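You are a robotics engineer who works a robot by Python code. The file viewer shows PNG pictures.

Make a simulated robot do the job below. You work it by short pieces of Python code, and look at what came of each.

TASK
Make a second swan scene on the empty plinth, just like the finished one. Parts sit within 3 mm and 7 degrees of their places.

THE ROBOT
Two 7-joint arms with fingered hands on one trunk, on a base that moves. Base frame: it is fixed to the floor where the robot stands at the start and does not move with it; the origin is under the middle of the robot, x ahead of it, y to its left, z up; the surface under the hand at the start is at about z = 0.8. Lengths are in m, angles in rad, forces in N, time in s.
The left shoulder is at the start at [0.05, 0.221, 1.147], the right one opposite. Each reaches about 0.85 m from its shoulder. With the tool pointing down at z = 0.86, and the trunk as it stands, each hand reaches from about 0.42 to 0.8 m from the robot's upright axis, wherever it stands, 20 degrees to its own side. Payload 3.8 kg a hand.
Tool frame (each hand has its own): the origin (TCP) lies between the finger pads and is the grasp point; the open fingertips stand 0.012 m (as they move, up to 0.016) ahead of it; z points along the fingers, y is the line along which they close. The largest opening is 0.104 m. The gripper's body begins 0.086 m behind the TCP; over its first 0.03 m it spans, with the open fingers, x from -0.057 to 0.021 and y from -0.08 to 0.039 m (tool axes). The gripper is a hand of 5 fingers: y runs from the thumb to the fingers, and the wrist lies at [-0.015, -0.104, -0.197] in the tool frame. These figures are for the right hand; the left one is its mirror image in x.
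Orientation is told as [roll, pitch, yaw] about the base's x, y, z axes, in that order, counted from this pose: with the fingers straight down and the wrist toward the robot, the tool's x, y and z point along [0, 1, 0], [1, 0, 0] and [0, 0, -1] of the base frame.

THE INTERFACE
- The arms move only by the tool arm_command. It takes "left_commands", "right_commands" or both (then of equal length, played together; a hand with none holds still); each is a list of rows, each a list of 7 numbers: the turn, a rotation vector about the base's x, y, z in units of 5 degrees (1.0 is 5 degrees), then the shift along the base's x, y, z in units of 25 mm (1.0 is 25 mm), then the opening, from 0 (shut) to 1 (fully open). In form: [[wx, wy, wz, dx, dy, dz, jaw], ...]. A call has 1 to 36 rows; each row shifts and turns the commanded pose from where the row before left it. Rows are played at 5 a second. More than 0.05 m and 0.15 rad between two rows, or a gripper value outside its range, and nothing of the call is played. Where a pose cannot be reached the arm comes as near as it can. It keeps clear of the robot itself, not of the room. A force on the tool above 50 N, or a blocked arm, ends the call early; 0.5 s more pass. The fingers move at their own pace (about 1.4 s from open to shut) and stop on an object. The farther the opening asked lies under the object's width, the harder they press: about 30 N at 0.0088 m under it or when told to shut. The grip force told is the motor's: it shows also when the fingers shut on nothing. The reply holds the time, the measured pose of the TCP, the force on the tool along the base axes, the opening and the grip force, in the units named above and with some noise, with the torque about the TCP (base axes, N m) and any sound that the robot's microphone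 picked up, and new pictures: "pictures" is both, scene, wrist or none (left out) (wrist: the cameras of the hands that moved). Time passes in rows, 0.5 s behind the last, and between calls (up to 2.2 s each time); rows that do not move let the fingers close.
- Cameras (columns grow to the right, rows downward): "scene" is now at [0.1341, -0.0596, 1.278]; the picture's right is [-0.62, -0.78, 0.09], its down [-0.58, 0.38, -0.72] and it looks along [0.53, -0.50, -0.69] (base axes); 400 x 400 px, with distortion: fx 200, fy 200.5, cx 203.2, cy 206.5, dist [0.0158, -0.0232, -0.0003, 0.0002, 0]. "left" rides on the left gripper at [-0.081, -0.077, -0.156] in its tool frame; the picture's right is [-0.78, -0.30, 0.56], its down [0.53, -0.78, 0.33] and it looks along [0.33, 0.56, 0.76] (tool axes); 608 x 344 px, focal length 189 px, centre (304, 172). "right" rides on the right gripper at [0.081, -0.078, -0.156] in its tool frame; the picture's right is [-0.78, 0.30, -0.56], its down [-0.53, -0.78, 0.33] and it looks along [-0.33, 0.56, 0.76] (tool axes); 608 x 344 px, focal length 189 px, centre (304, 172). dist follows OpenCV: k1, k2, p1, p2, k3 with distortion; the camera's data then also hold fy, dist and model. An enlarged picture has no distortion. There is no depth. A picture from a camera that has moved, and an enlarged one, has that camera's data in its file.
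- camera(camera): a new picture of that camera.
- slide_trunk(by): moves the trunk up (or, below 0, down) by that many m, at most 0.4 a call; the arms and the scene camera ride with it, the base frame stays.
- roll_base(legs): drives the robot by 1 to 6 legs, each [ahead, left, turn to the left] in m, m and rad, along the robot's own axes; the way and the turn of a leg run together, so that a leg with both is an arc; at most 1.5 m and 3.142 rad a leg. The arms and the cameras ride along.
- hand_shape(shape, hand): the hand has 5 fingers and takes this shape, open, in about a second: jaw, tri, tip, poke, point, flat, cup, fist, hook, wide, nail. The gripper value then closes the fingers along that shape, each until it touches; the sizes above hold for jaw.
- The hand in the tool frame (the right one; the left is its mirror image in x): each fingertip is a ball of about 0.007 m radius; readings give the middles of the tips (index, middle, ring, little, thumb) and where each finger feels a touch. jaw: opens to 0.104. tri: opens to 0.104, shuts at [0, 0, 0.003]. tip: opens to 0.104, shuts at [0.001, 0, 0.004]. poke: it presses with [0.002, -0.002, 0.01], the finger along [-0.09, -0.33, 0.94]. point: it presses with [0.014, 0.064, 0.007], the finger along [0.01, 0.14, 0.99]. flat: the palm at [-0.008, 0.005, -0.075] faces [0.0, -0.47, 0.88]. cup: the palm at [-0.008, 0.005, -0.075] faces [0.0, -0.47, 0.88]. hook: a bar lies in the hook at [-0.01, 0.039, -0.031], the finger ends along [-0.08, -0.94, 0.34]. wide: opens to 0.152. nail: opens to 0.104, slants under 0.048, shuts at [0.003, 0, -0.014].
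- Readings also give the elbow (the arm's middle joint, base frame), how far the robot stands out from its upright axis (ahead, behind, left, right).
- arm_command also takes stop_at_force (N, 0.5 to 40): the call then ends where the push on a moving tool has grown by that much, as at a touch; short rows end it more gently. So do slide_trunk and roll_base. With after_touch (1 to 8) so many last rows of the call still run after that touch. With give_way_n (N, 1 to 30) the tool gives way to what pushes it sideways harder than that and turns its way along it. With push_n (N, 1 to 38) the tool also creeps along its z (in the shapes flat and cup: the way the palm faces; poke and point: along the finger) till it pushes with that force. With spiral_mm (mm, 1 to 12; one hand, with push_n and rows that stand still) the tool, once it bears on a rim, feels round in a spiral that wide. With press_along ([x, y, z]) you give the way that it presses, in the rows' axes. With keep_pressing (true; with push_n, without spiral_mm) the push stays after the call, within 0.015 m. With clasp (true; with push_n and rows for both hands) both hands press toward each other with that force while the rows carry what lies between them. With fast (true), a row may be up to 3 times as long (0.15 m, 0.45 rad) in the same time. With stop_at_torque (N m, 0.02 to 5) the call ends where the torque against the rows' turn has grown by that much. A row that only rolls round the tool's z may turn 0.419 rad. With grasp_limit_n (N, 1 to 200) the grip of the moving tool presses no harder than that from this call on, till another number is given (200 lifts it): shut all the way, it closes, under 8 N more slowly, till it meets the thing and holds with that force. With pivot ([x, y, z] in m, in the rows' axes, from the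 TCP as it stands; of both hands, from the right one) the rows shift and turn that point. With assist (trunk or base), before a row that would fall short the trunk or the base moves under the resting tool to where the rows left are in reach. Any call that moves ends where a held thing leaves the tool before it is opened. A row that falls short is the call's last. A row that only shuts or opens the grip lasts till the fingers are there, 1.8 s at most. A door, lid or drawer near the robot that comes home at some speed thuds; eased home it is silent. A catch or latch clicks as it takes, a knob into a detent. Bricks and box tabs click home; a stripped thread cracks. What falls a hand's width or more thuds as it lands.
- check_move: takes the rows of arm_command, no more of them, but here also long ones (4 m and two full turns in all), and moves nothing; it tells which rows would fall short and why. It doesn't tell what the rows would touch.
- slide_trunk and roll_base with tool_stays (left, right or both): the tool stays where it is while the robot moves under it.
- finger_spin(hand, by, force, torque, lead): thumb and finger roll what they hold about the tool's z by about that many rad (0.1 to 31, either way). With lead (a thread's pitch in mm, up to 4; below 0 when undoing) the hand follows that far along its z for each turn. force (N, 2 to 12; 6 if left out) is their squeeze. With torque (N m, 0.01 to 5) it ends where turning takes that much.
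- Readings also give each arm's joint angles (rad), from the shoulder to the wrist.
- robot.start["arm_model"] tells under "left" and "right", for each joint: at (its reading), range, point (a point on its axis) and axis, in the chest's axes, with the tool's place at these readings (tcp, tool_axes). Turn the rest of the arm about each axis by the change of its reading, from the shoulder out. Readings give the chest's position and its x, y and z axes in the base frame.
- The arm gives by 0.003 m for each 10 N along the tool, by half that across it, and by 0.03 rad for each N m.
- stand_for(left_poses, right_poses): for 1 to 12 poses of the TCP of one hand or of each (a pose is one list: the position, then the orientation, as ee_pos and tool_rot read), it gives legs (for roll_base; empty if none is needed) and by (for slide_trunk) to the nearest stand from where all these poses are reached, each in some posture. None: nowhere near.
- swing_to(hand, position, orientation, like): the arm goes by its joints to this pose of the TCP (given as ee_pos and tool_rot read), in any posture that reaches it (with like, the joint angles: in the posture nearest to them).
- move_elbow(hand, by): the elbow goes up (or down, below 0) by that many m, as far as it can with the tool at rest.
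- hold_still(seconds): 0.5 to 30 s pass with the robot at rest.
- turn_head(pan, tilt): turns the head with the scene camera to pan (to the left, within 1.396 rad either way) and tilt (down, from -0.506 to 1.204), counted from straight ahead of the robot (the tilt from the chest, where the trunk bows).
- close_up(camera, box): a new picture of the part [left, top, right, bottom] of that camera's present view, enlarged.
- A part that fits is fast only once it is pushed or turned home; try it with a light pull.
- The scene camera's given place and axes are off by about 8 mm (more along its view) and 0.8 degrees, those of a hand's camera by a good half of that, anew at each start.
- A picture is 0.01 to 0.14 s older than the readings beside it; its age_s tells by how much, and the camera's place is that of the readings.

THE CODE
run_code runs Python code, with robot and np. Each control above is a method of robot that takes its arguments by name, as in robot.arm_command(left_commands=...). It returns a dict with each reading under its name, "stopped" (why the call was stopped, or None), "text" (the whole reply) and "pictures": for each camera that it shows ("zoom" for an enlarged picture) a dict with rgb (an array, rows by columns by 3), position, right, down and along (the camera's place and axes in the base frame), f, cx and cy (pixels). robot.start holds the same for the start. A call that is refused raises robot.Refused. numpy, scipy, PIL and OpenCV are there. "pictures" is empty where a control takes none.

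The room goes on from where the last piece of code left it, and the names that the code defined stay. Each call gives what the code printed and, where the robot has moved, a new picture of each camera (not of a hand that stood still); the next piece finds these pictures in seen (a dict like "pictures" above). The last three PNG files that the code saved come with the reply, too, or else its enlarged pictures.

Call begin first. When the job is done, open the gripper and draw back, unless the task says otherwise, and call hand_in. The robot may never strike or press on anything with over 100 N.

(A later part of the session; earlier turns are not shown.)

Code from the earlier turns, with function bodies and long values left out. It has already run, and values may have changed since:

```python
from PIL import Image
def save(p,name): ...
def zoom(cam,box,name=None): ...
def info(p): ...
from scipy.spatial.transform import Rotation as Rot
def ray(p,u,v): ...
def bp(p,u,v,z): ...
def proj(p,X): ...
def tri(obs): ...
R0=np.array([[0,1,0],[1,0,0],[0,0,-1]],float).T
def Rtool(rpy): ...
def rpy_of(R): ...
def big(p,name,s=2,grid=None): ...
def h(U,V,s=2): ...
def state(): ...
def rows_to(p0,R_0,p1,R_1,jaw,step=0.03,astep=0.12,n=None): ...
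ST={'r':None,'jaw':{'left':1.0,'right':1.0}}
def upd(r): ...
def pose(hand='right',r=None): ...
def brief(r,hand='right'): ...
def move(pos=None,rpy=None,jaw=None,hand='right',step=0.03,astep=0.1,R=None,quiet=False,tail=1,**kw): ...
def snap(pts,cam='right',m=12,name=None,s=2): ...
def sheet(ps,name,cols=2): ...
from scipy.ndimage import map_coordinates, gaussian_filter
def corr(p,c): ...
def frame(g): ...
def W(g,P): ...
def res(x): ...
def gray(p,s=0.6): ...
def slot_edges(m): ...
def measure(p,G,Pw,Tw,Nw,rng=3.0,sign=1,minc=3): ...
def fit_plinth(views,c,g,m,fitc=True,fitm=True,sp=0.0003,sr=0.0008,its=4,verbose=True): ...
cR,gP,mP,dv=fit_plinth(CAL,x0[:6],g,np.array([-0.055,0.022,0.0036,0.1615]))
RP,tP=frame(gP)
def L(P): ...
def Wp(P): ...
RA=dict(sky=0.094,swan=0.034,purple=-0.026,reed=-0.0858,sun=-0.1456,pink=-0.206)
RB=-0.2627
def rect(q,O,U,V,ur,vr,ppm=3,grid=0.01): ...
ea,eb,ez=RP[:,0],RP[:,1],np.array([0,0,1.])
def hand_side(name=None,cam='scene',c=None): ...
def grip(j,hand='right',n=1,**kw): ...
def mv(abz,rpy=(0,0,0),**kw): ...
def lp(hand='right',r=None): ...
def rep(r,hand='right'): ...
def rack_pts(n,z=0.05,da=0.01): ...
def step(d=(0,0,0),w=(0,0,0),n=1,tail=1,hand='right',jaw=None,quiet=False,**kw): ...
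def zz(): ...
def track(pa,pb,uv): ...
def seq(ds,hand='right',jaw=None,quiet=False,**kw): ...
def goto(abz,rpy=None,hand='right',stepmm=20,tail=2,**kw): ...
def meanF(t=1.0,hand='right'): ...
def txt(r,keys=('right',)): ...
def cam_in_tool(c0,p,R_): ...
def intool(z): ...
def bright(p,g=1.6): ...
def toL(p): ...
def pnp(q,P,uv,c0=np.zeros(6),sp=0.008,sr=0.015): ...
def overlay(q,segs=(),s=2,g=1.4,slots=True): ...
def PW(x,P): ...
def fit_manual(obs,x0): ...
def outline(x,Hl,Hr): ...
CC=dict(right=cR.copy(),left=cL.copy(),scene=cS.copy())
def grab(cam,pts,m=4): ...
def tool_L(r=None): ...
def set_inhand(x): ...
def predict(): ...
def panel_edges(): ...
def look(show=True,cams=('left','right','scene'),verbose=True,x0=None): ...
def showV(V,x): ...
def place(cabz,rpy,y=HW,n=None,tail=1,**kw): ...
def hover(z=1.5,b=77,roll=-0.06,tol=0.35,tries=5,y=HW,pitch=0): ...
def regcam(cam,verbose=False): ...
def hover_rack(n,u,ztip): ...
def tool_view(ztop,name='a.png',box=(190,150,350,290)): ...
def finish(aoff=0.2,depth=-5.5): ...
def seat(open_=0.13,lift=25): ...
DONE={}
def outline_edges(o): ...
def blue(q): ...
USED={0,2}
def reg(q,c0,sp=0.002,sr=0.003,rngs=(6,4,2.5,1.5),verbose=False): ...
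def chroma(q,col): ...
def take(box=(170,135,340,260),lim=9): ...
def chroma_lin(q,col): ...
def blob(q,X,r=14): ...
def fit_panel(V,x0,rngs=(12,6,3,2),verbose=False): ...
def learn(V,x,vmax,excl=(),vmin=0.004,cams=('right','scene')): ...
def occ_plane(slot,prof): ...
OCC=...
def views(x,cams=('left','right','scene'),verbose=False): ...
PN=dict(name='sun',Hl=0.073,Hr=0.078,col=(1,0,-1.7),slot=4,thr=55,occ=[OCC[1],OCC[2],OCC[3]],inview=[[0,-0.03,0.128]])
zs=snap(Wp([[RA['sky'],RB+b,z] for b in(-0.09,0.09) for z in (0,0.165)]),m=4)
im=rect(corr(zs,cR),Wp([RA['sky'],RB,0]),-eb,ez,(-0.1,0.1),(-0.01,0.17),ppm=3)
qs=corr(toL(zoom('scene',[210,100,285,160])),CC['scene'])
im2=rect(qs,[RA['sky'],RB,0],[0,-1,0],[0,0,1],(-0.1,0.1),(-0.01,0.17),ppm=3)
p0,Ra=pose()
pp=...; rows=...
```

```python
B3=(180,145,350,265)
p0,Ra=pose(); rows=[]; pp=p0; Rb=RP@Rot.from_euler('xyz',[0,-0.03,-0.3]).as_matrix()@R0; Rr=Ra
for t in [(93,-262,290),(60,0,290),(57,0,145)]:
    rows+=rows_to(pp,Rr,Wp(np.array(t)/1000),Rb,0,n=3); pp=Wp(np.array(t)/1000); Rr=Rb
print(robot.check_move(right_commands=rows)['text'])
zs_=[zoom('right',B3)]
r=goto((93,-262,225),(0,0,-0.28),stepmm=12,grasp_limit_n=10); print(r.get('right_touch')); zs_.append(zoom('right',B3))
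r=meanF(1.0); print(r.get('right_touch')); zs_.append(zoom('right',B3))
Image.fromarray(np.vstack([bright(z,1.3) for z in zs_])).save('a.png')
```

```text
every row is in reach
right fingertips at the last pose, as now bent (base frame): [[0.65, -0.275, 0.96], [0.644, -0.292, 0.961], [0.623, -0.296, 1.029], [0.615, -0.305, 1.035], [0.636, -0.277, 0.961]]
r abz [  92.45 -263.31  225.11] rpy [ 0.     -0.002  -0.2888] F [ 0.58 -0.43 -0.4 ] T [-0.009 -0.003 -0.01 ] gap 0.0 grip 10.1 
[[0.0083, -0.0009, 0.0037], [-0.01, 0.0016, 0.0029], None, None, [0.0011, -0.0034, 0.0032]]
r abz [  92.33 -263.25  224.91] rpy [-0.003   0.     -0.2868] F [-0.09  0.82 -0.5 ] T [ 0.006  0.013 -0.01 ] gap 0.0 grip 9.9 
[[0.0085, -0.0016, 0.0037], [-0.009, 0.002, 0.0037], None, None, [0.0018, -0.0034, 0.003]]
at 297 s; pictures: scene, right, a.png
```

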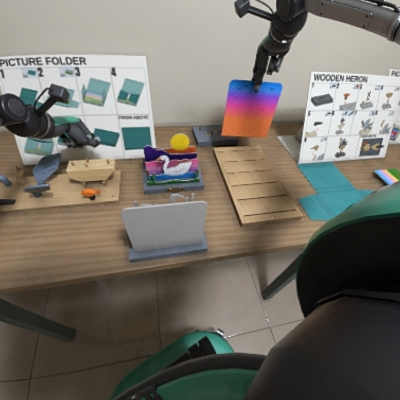

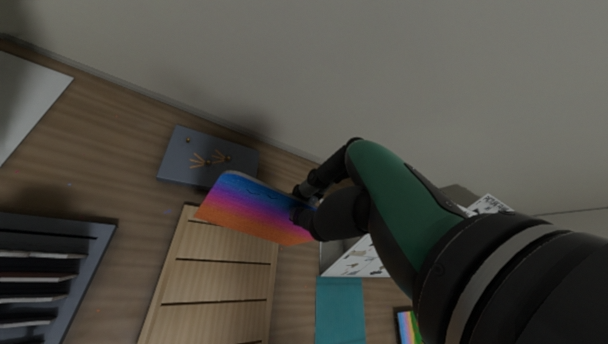

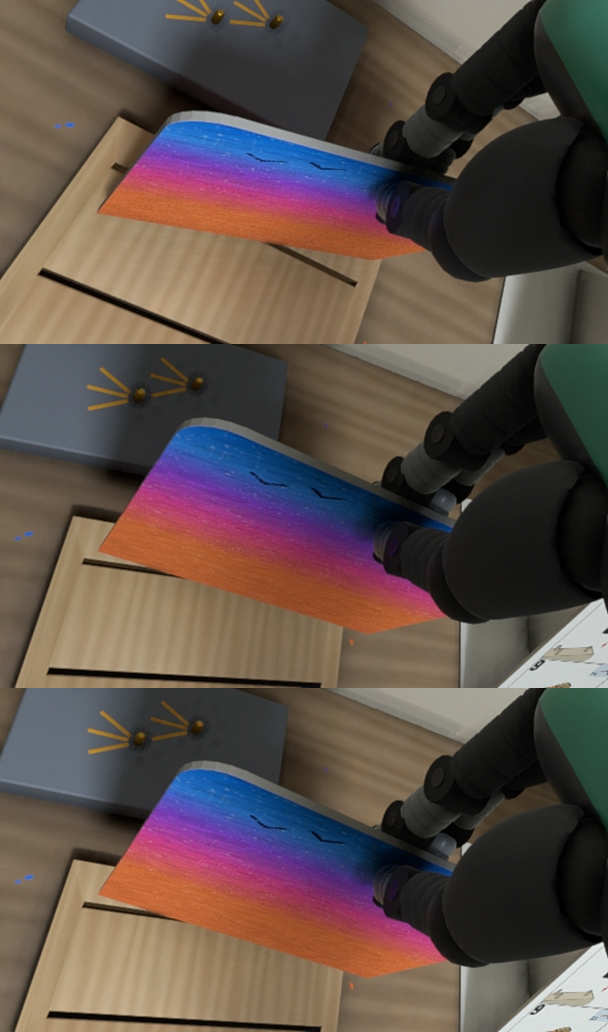

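```python
def _mix(I,col):
    if isinstance(col,dict): return (I@np.array(col['max'],float).T).max(2)
    return (I@np.atleast_2d(np.array(col,float)).T).min(2)
def chroma(q,col):
    I=gaussian_filter(np.asarray(q['rgb'],float),(0.7,0.7,0)); return _mix(I,col)/(I.sum(2)+25)*300
def chroma_lin(q,col):
    I=gaussian_filter((np.asarray(q['rgb'],float)/255)**1.3,(0.7,0.7,0))*255; return np.maximum(_mix(I,col),0)
PN=dict(name='sky',Hl=0.153,Hr=0.153,col=dict(max=[(0,-1.5,1.5),(1.5,-1.9,0)]),slot=5,thr=40,occ=[OCC[1],OCC[2],OCC[3],OCC[4]],inview=[[0,0,0.168]])
r=goto((80,-240,290),(0,-0.05,-0.15),stepmm=15); print(r.get('right_touch'))
p,_=tool_L(); x0=np.r_[p+[-0.008,0,-0.156],0,0.05,0]
pts=PW(x0,[[0,s*0.095,z] for s in (1,-1) for z in (-0.02,0.185)])
V={k:corr(grab(k,pts),CC[k]) for k in ('right','scene')}
PN['Hl']=0.153
x=fit_panel(V,x0,rngs=(30,20,12,6,3,2),verbose=True); print(x); showV(V,x)
```

```text
r abz [  79.46 -239.1   290.61] rpy [ 0.006  -0.052  -0.1458] F [ 0.17 -0.47 -0.2 ] T [ 0.035 -0.008  0.01 ] gap 0.0 grip 9.9 
[[0.0086, -0.0009, 0.0036], [-0.01, 0.0021, 0.0028], None, None, [0.0008, -0.0032, 0.0038]]
{'right': 70, 'scene': 78} [] med 0.12[ 0.0747 -0.2382  0.1327 -0.007   0.0016 -0.02  ]
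at 298 s; pictures: scene, right, a.png, b.png
```

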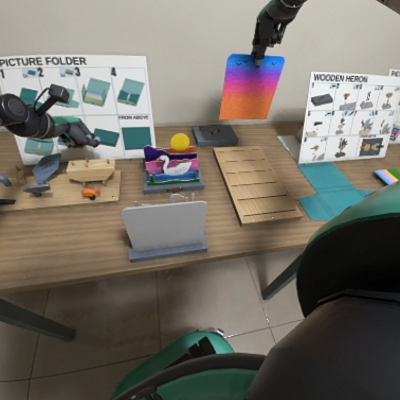

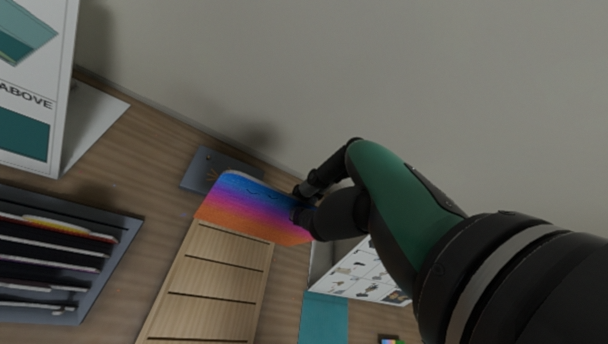

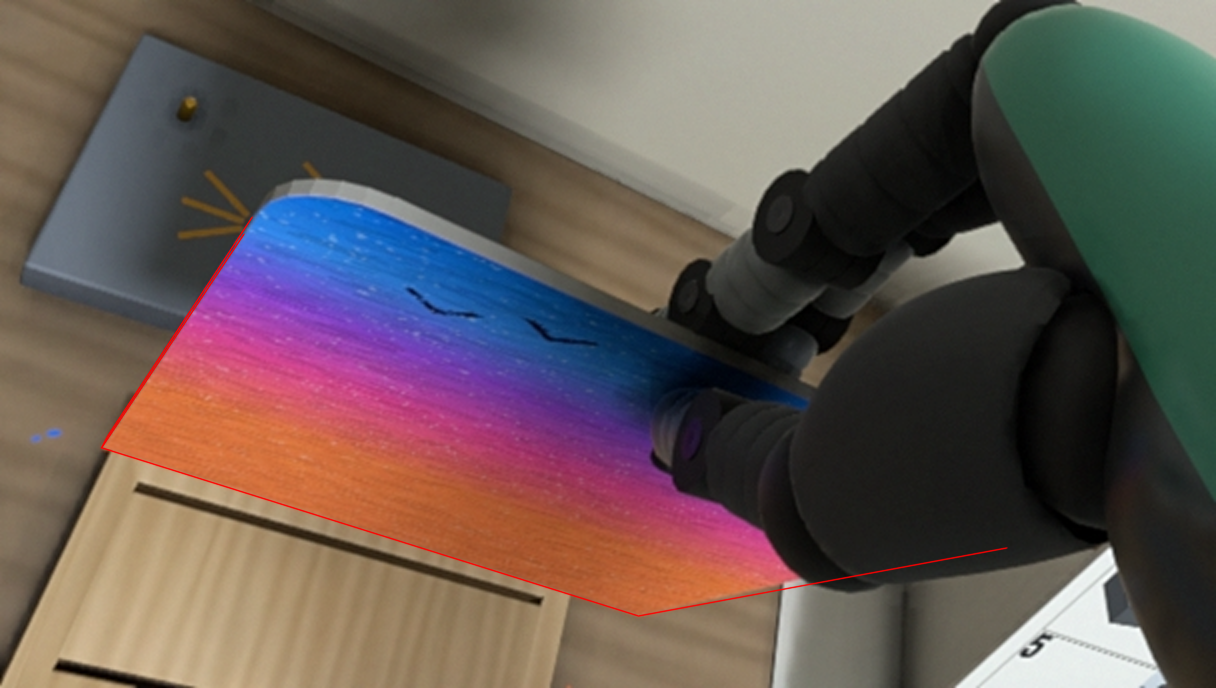

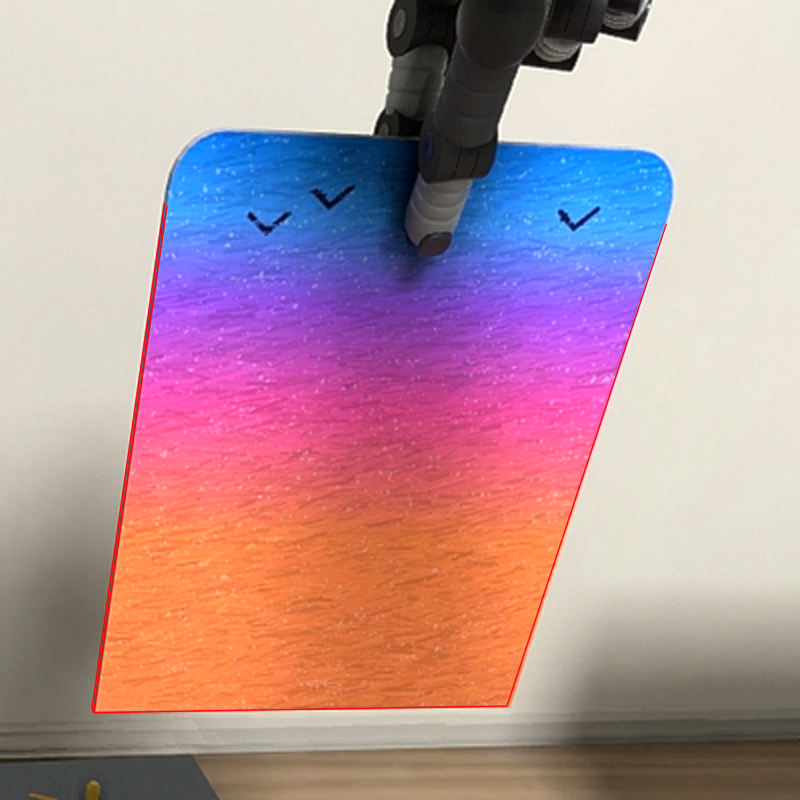

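```python
set_inhand(x)
r=goto((61,0,290),(0.0,-0.05,-0.13),stepmm=20); print(r.get('right_touch'))
x0=predict(); V=views(x0,verbose=True); x=fit_panel(V,x0,rngs=(20,12,6,3,2),verbose=True); set_inhand(x)
x,c=look()
```

```text
r abz [ 60.22  -1.59 290.51] rpy [ 0.002  -0.049  -0.1308] F [0.24 0.51 0.  ] T [0.008 0.035 0.01 ] gap 0.0 grip 9.9 
[[0.0078, -0.0021, 0.0043], [-0.0099, 0.0019, 0.0033], None, None, [0.001, -0.0028, 0.003]]
reg n 7 74 med 0.088 dc [ 0.5  0.3  0.4 -0.1  0.7 -0.4]
reg n 27 114 med 0.098 dc [-0.1 -0.  -0.7 -0.  -0.1 -1.3]
reg n 2 77 med 0.095 dc [-0.  -0.5  0.5 -0.5  0.3 -0.5]
{'left': 58, 'right': 70, 'scene': 78} [] med 0.26{'left': 58, 'right': 70, 'scene': 78} [] med 0.23 t 301.6 Lcorner [  3.32  80.77 130.63] Rcorner [ 10.38 -78.67 130.68] rpy [-0.0003 -0.025   0.0443]
at 302 s; pictures: scene, right, a.png, b.png, c.png
```

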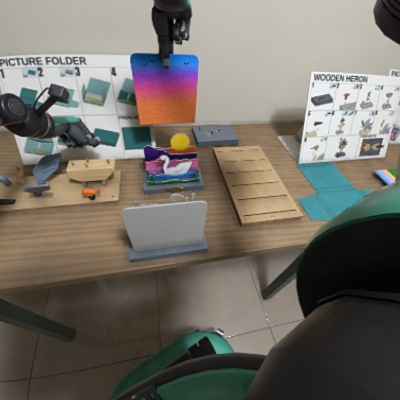

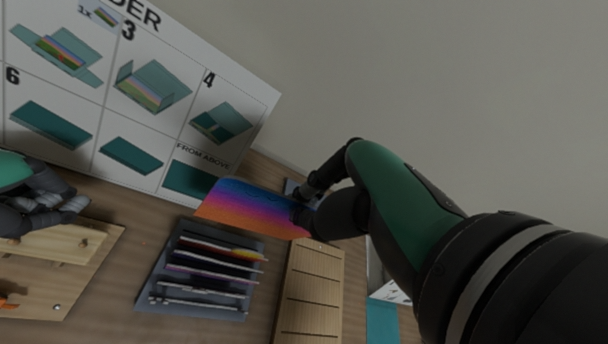

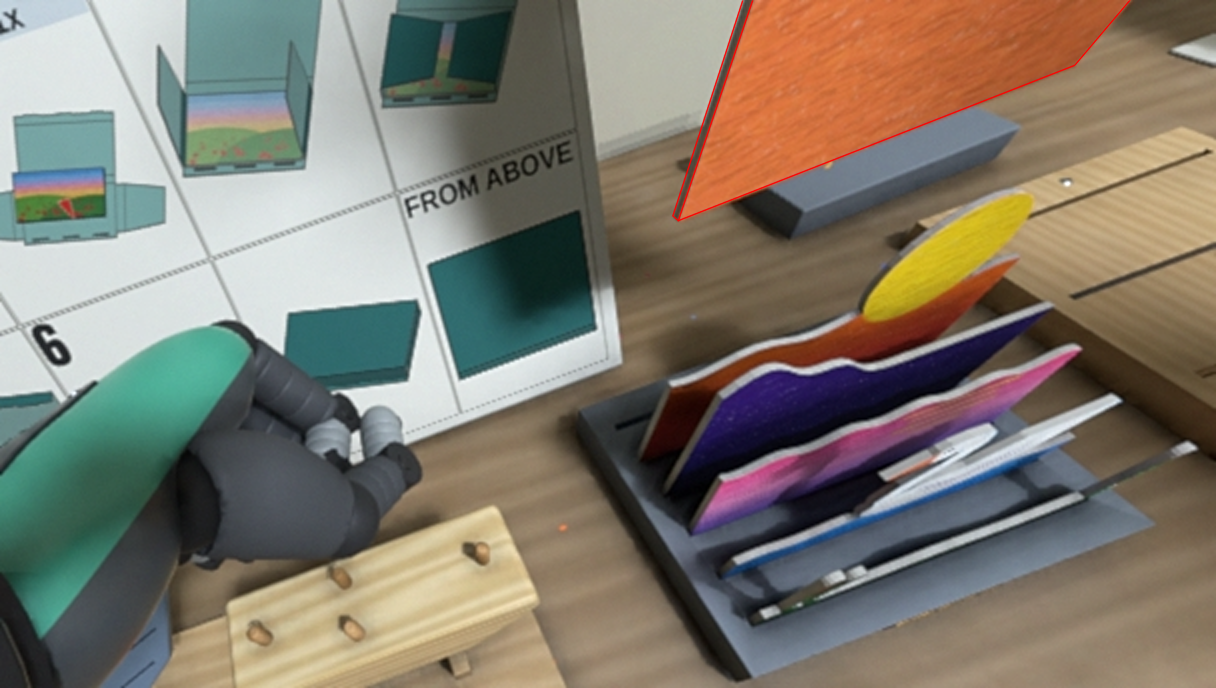

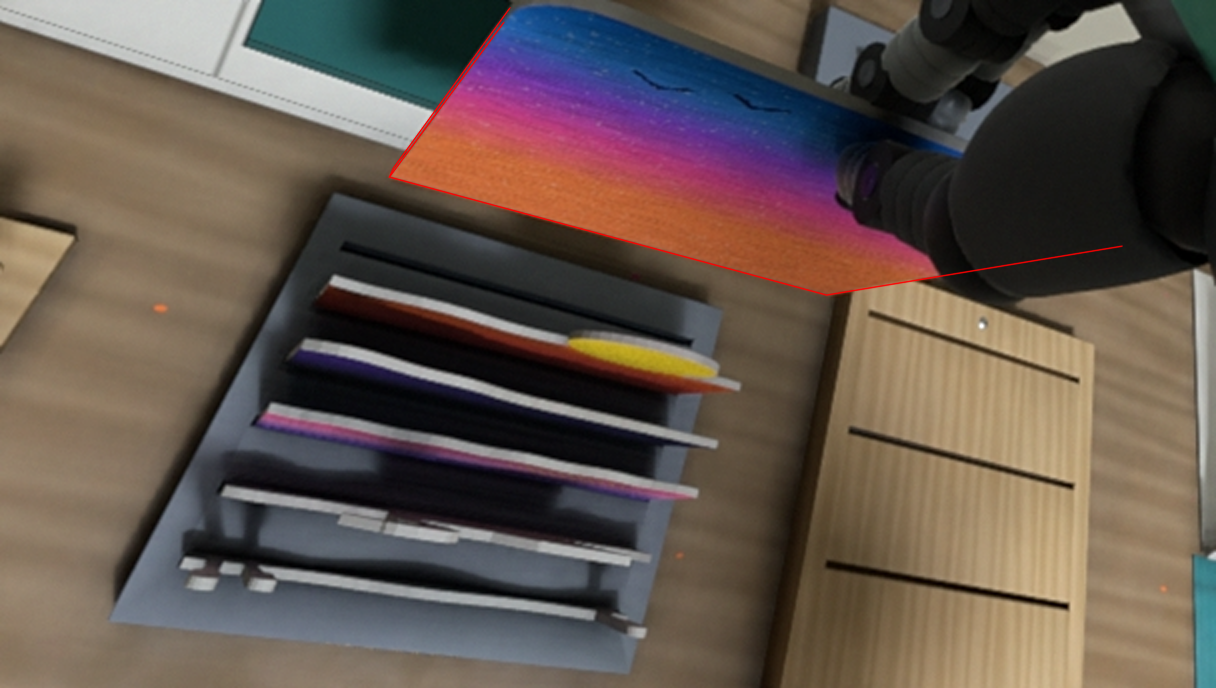

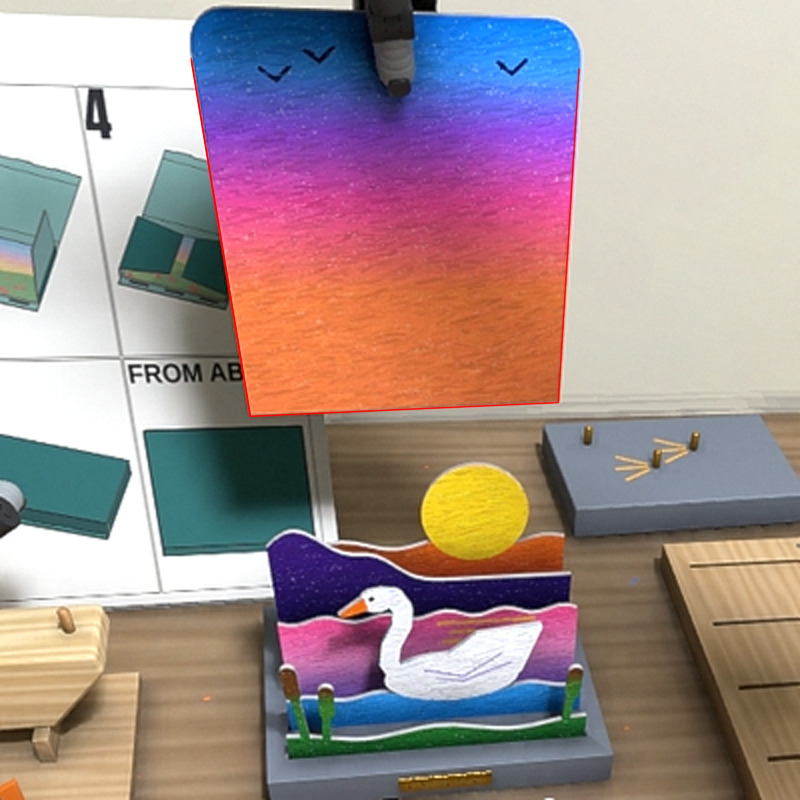

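```python
place((1,77,118),(-0.05,0,0),quiet=True,tail=2); x,c=look(show=False)
place((1,77,85),(-0.05,0,0),stop_at_force=3,quiet=True); x,c=look(show=False)
learn(PN['V'],x,0.178,excl=[(-0.022,0.022)],vmin=0.150)
place((1,77,45),(-0.05,0,0),stop_at_force=3,quiet=True); x,c=look(show=False)
place((0,77,10),(-0.05,0,0),stop_at_force=3); x,c=look()
```

```text
{'left': 56, 'right': 70, 'scene': 78} [] med 0.17 t 302.5 Lcorner [  1.15  77.53 117.91] Rcorner [  1.51 -81.87 125.89] rpy [-0.05   -0.      0.0022]
{'left': 53, 'right': 70, 'scene': 62} [] med 0.12 t 304.1 Lcorner [ 0.9  76.5  83.92] Rcorner [  1.3  -82.88  92.19] rpy [-0.0518  0.0036  0.0023]
{'right': 17, 'scene': 35}
{'left': 43, 'right': 87, 'scene': 60} [] med 0.22 t 306.4 Lcorner [ 2.45 76.78 45.26] Rcorner [  1.52 -82.61  53.25] rpy [-0.05    0.0017 -0.0059]
r abz [ 57.15   2.72 172.31] rpy [-0.055  -0.041  -0.1718] F [-0.09 -0.03 -0.5 ] T [-0.015 -0.016  0.01 ] gap 0.0 grip 9.4 
{'left': 13, 'right': 83, 'scene': 54} [] med 0.11 t 308.5 Lcorner [ 1.08 76.45  9.97] Rcorner [  0.91 -82.92  18.5 ] rpy [-0.0535 -0.0064 -0.0007]
at 308 s; pictures: scene, right, a.png, b.png, c.png
```

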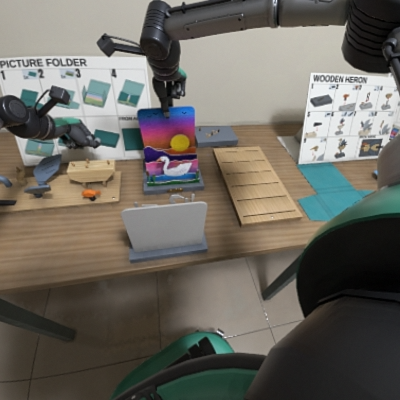

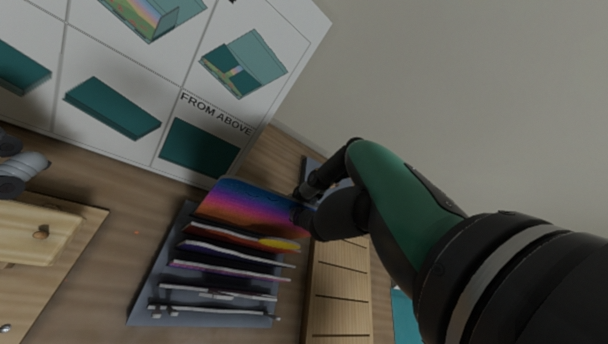

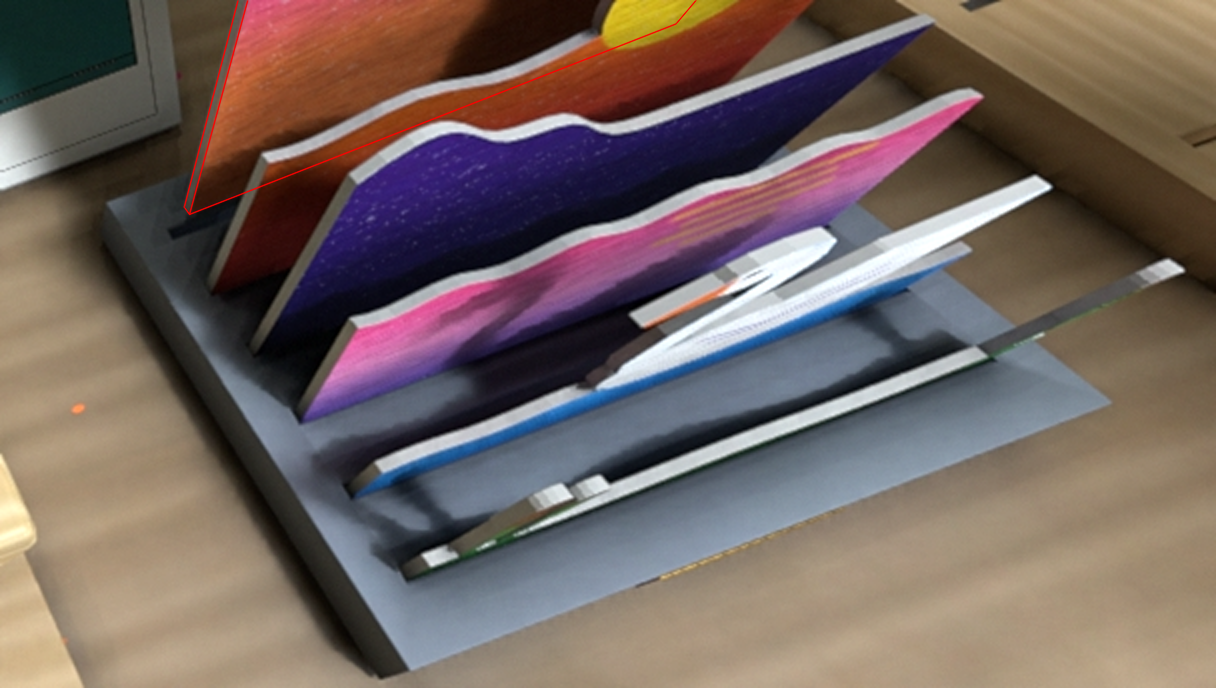

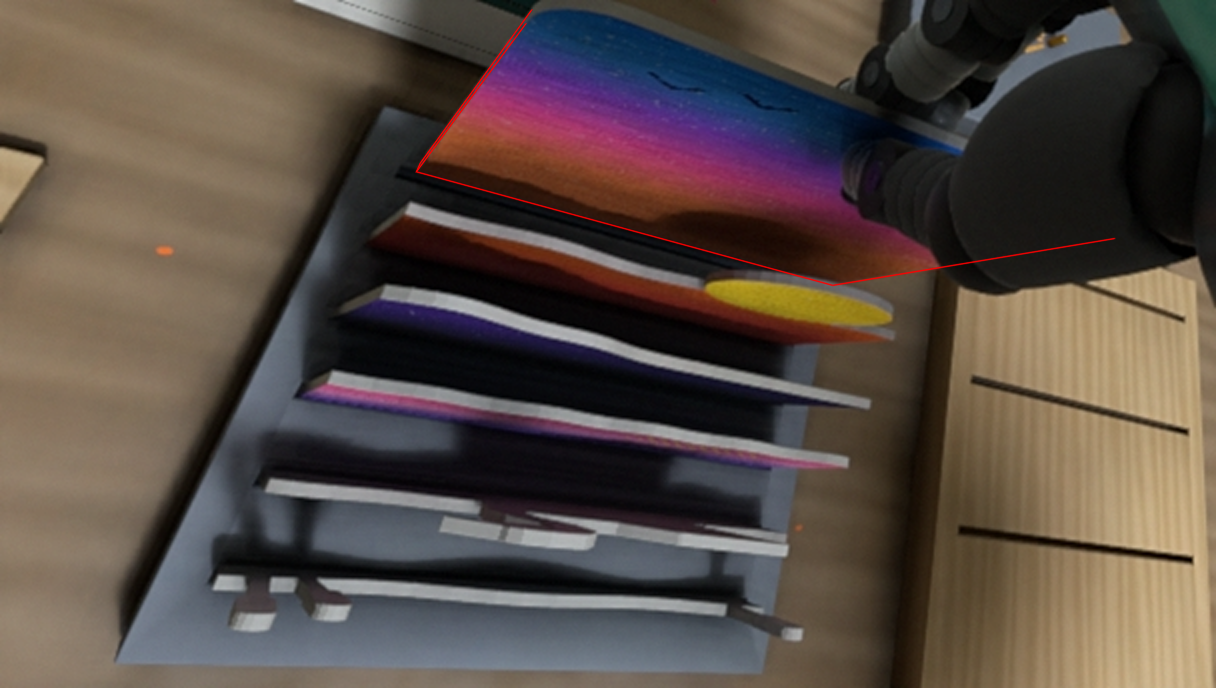

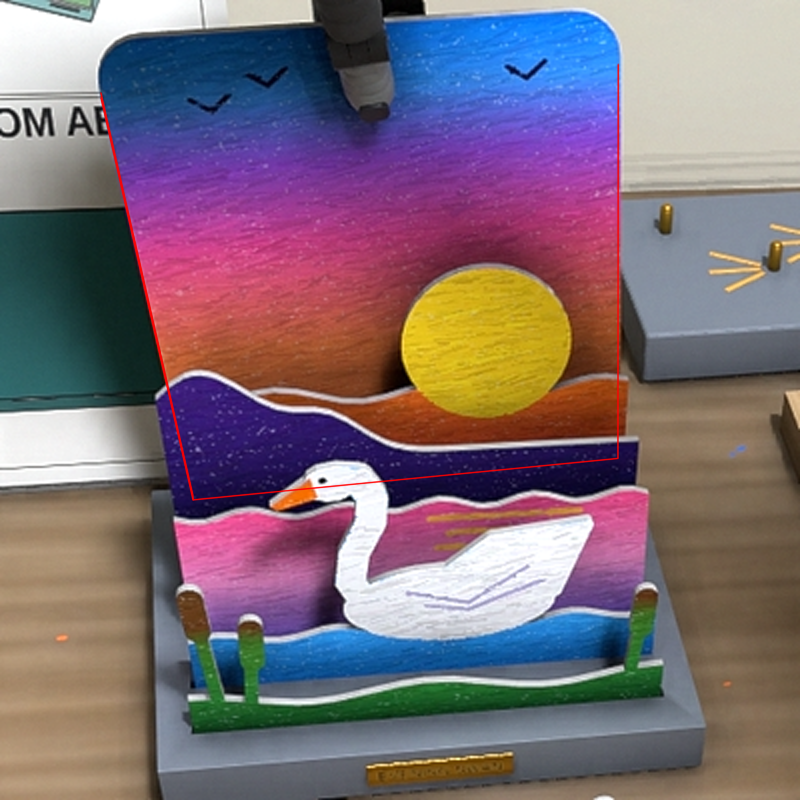

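```python
x,c,ok=hover(z=1.8,tol=0.3,tries=8,roll=-0.05)
if ok:
    seq([(0,0,-2.2)]*2+[(0,0,0)],stop_at_force=3)
    x,c=look()
else: showV(PN['V'],x)
```

```text
{'left': 15, 'right': 74, 'scene': 52} [] med 0.17 t 309.5 Lcorner [-0.15 77.8   1.62] Rcorner [ -0.35 -81.63   9.08] rpy [-0.0468  0.0002 -0.0013]
r abz [ 57.24   3.93 157.61] rpy [-0.044  -0.032  -0.1728] F [-0.07  0.19 -0.7 ] T [-0.035  0.008 -0.02 ] gap 0.0 grip 10.3 
{'left': 8, 'right': 43, 'scene': 51} [] med 0.12 t 310.3 Lcorner [ 0.36 77.77 -3.65] Rcorner [ -0.11 -81.64   4.13] rpy [-0.0488 -0.0022 -0.0029]
at 310 s; pictures: scene, right, a.png, b.png, c.png
```

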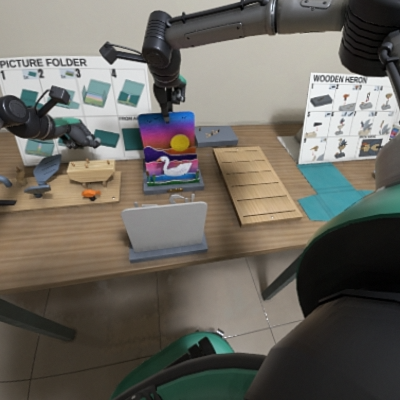

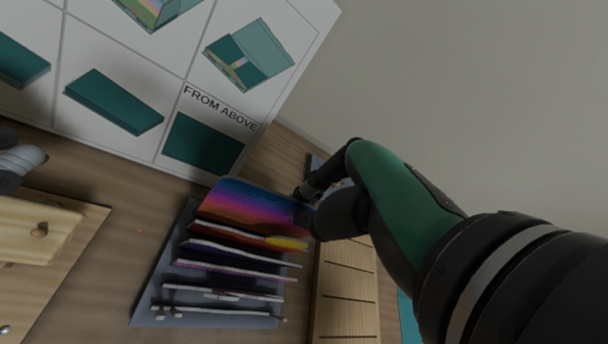

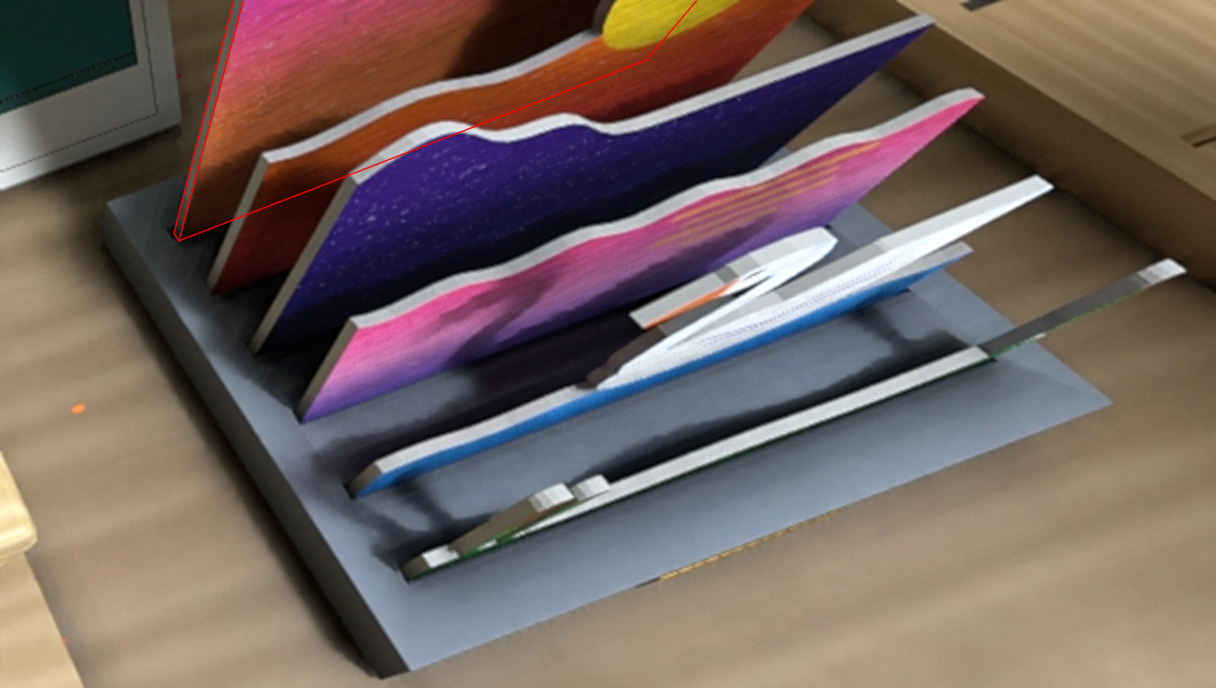

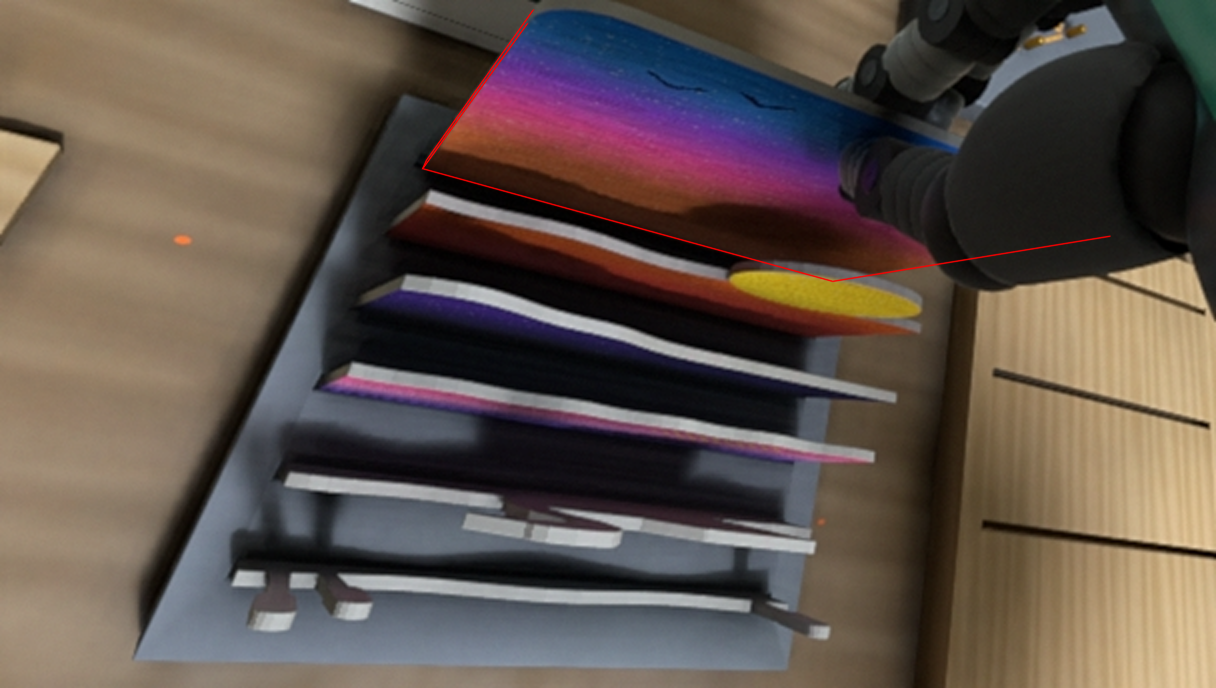

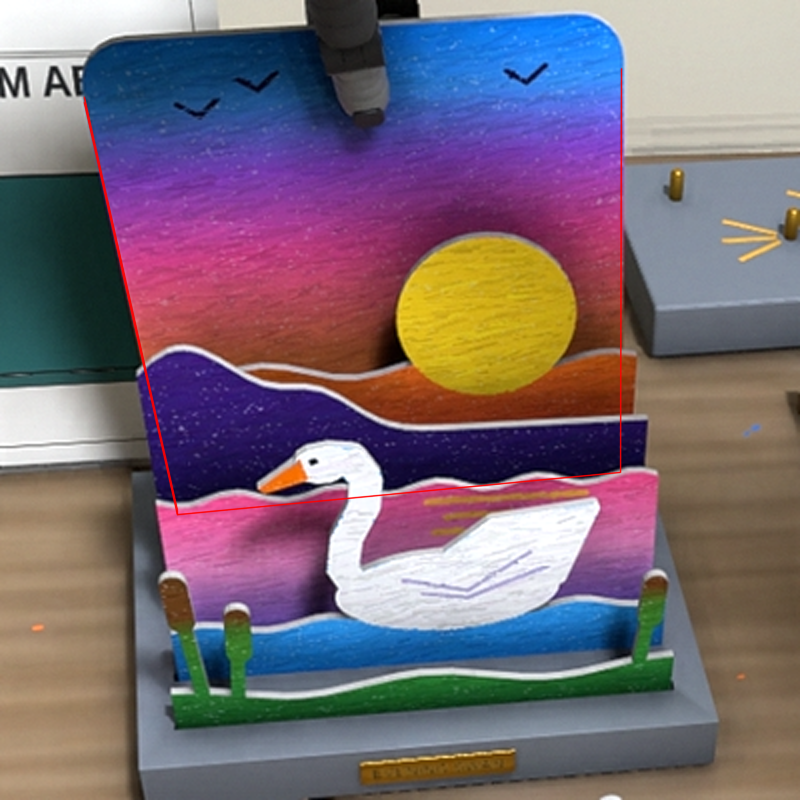

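```python
print(finish(aoff=0.1,depth=-5.0))
```

```text
r abz [ 57.94   4.93 158.31] rpy [-0.046  -0.032  -0.1728] F [ 0.33 -0.31 -0.7 ] T [-0.006 -0.013 -0.03 ] gap 0.0 grip 9.6 
{'left': 8, 'right': 49, 'scene': 52} [] med 0.13 t 311.1 Lcorner [ 0.71 78.88 -3.25] Rcorner [  0.2  -80.53   4.57] rpy [-0.049  -0.003  -0.0031]
r abz [ 56.08   5.95 155.91] rpy [-0.055  -0.032  -0.1708] F [ 0.2   0.92 -0.6 ] T [ 0.01  -0.028  0.02 ] gap 0.0 grip 10.0 
{'left': 9, 'right': 35, 'scene': 50} [] med 0.1 t 311.7 Lcorner [ 0.32 78.67 -5.73] Rcorner [ -0.15 -80.67   3.31] rpy [-0.0567 -0.0016 -0.0028]
r abz [ 56.33   6.15 156.31] rpy [-0.047  -0.023  -0.1618] F [-0.61 -0.65 -0.3 ] T [-0.06  -0.011 -0.01 ] gap 0.0 grip 9.5 
{'left': 9, 'right': 39, 'scene': 51} [] med 0.14 t 312.3 Lcorner [ 0.32 79.85 -4.86] Rcorner [  0.51 -79.55   3.19] rpy [-0.0505 -0.0036  0.0013]
r abz [ 57.17  -1.42 153.21] rpy [ 0.006  -0.014  -0.1648] F [-0.03 -1.08 -0.3 ] T [-0.032 -0.001  0.03 ] gap 0.0 grip 10.2 
{'left': 8, 'right': 34, 'scene': 50} [] med 0.15 t 313.4 Lcorner [ 0.3  80.51 -5.98] Rcorner [  0.46 -79.09  -6.42] rpy [0.0027 0.0007 0.001 ]
True
at 313 s; pictures: scene, right, a.png, b.png, c.png
```

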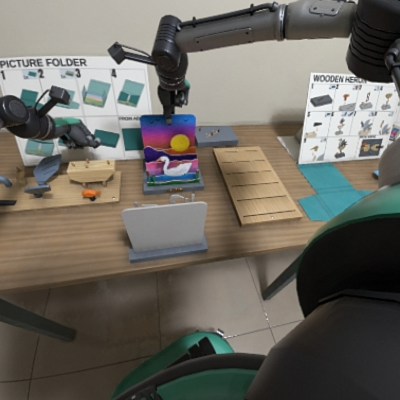

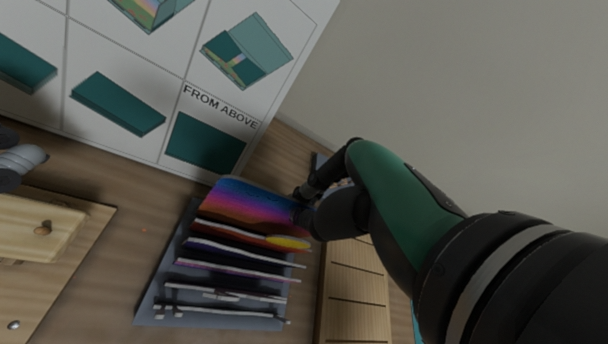

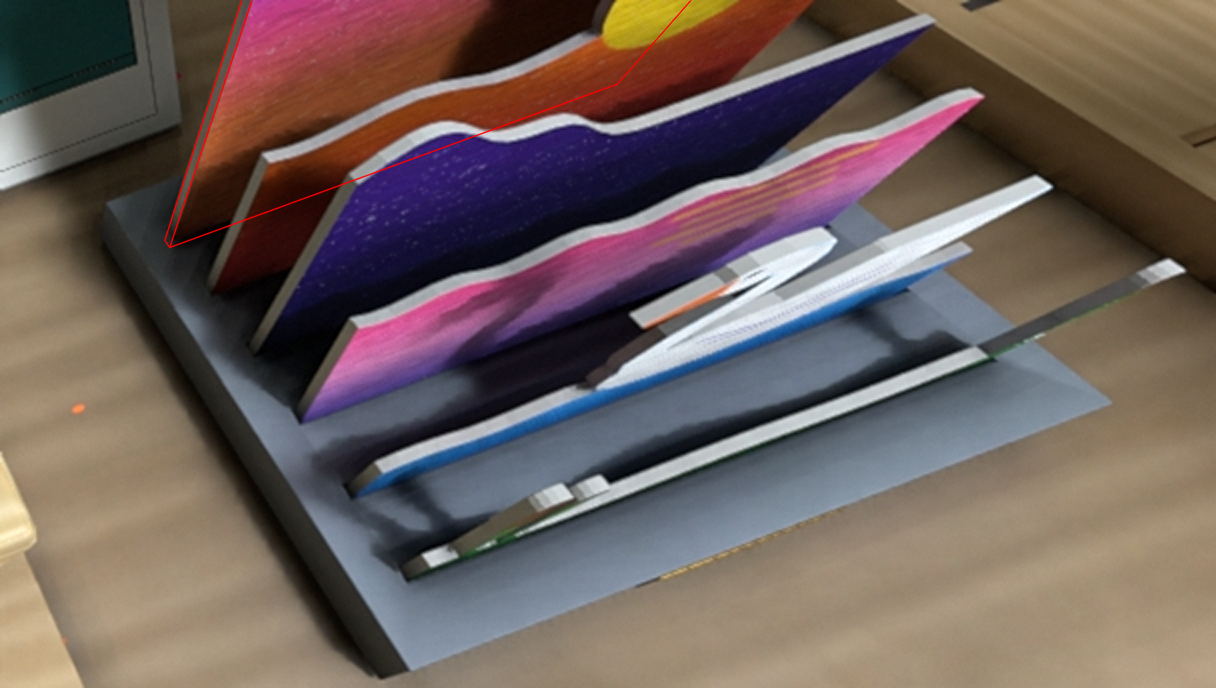

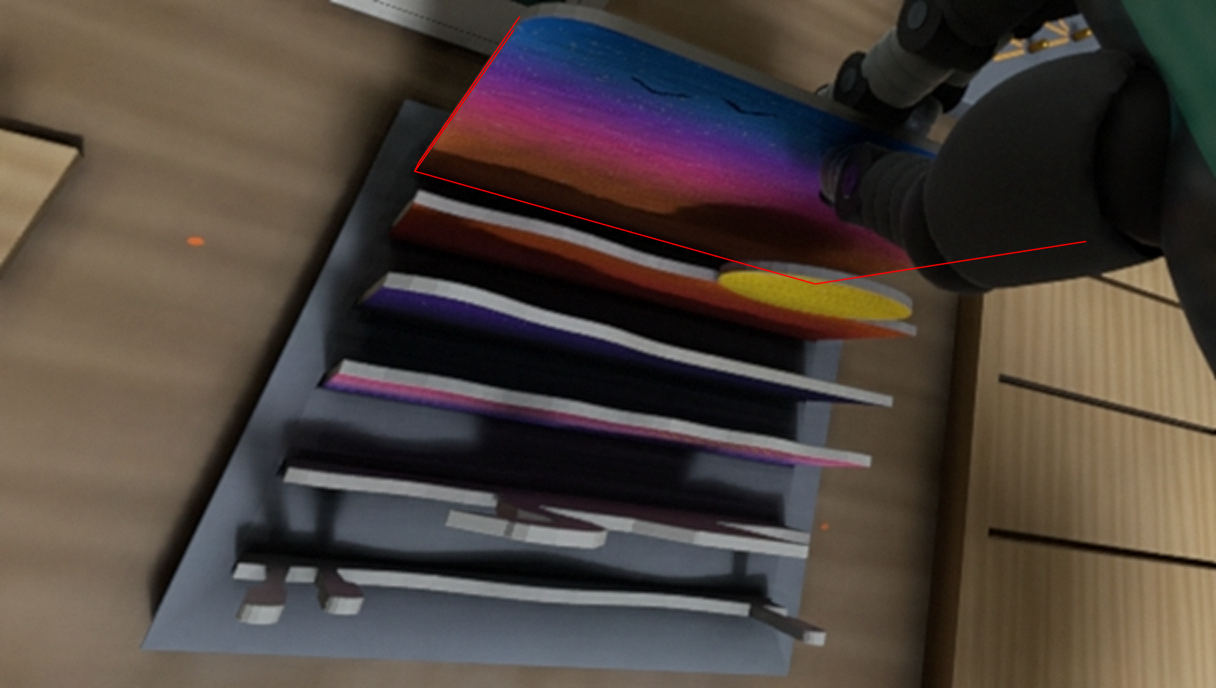

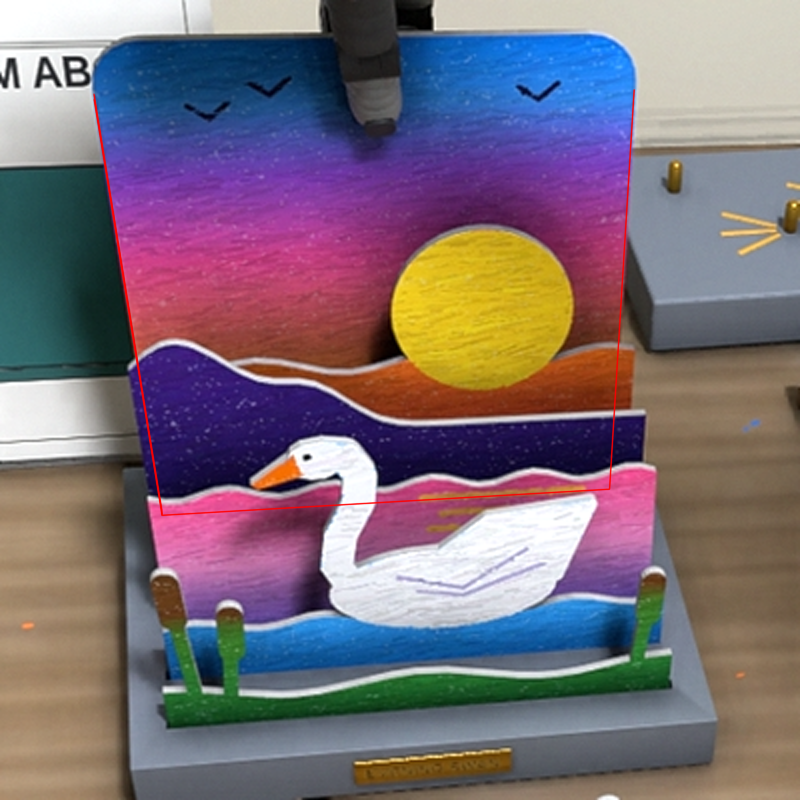

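```python
seq([(0,-0.6,-1.5)],stop_at_force=3)
r=seq([(0,0,-1.5)]*8+[(0,0,0)],stop_at_force=3)
x,c=look(show=False); xs=x.copy()
if c[:,2].max()<-0.011 and abs(x[4])<0.012:
    r=grip(0.22,n=3); rep(r); print(r.get('right_touch'))
    r=seq([(0,0,8)]*5+[(0,0,0)],stop_at_force=4)
    x,c=look(x0=xs); DONE['sky']=dict(PN); USED.add(5)
```

```text
r abz [ 56.63  -1.09 152.01] rpy [ 0.006  -0.014  -0.1648] F [ 0.66  0.24 -0.2 ] T [0.006 0.013 0.02 ] gap 0.0 grip 9.9 
r abz [ 57.36  -1.35 146.71] rpy [ 0.006  -0.014  -0.1648] F [ 0.02 -0.63  1.7 ] T [-0.008 -0.035 -0.03 ] gap 0.0 grip 9.8 stopped in row 7 (right hand): the force on the tool changed by as much as was asked; the commanded pose now lies on the row's line, as far along as the tool got
{'left': 9, 'right': 32, 'scene': 49} [] med 0.11 t 315.8 Lcorner [  0.29  80.08 -12.21] Rcorner [  0.29 -79.52 -12.16] rpy [-0.0003  0.      0.    ]
r abz [ 56.5   -2.2  145.71] rpy [ 0.006  -0.014  -0.1648] F [ 0.41  0.04 -0.1 ] T [0.012 0.026 0.01 ] gap 0.0236 grip 0.0 
None
r abz [ 57.41  -1.76 185.21] rpy [ 0.006  -0.014  -0.1648] F [ 0.26 -0.12 -0.2 ] T [ 0.02  -0.025  0.01 ] gap 0.0236 grip 0.0 
{'left': 8, 'right': 32, 'scene': 49} [] med 0.11 t 319.5 Lcorner [  0.14  80.07 -12.24] Rcorner [  0.21 -79.53 -12.17] rpy [-0.0004 -0.0022  0.0005]
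at 320 s; pictures: scene, right, a.png, b.png, c.png
```

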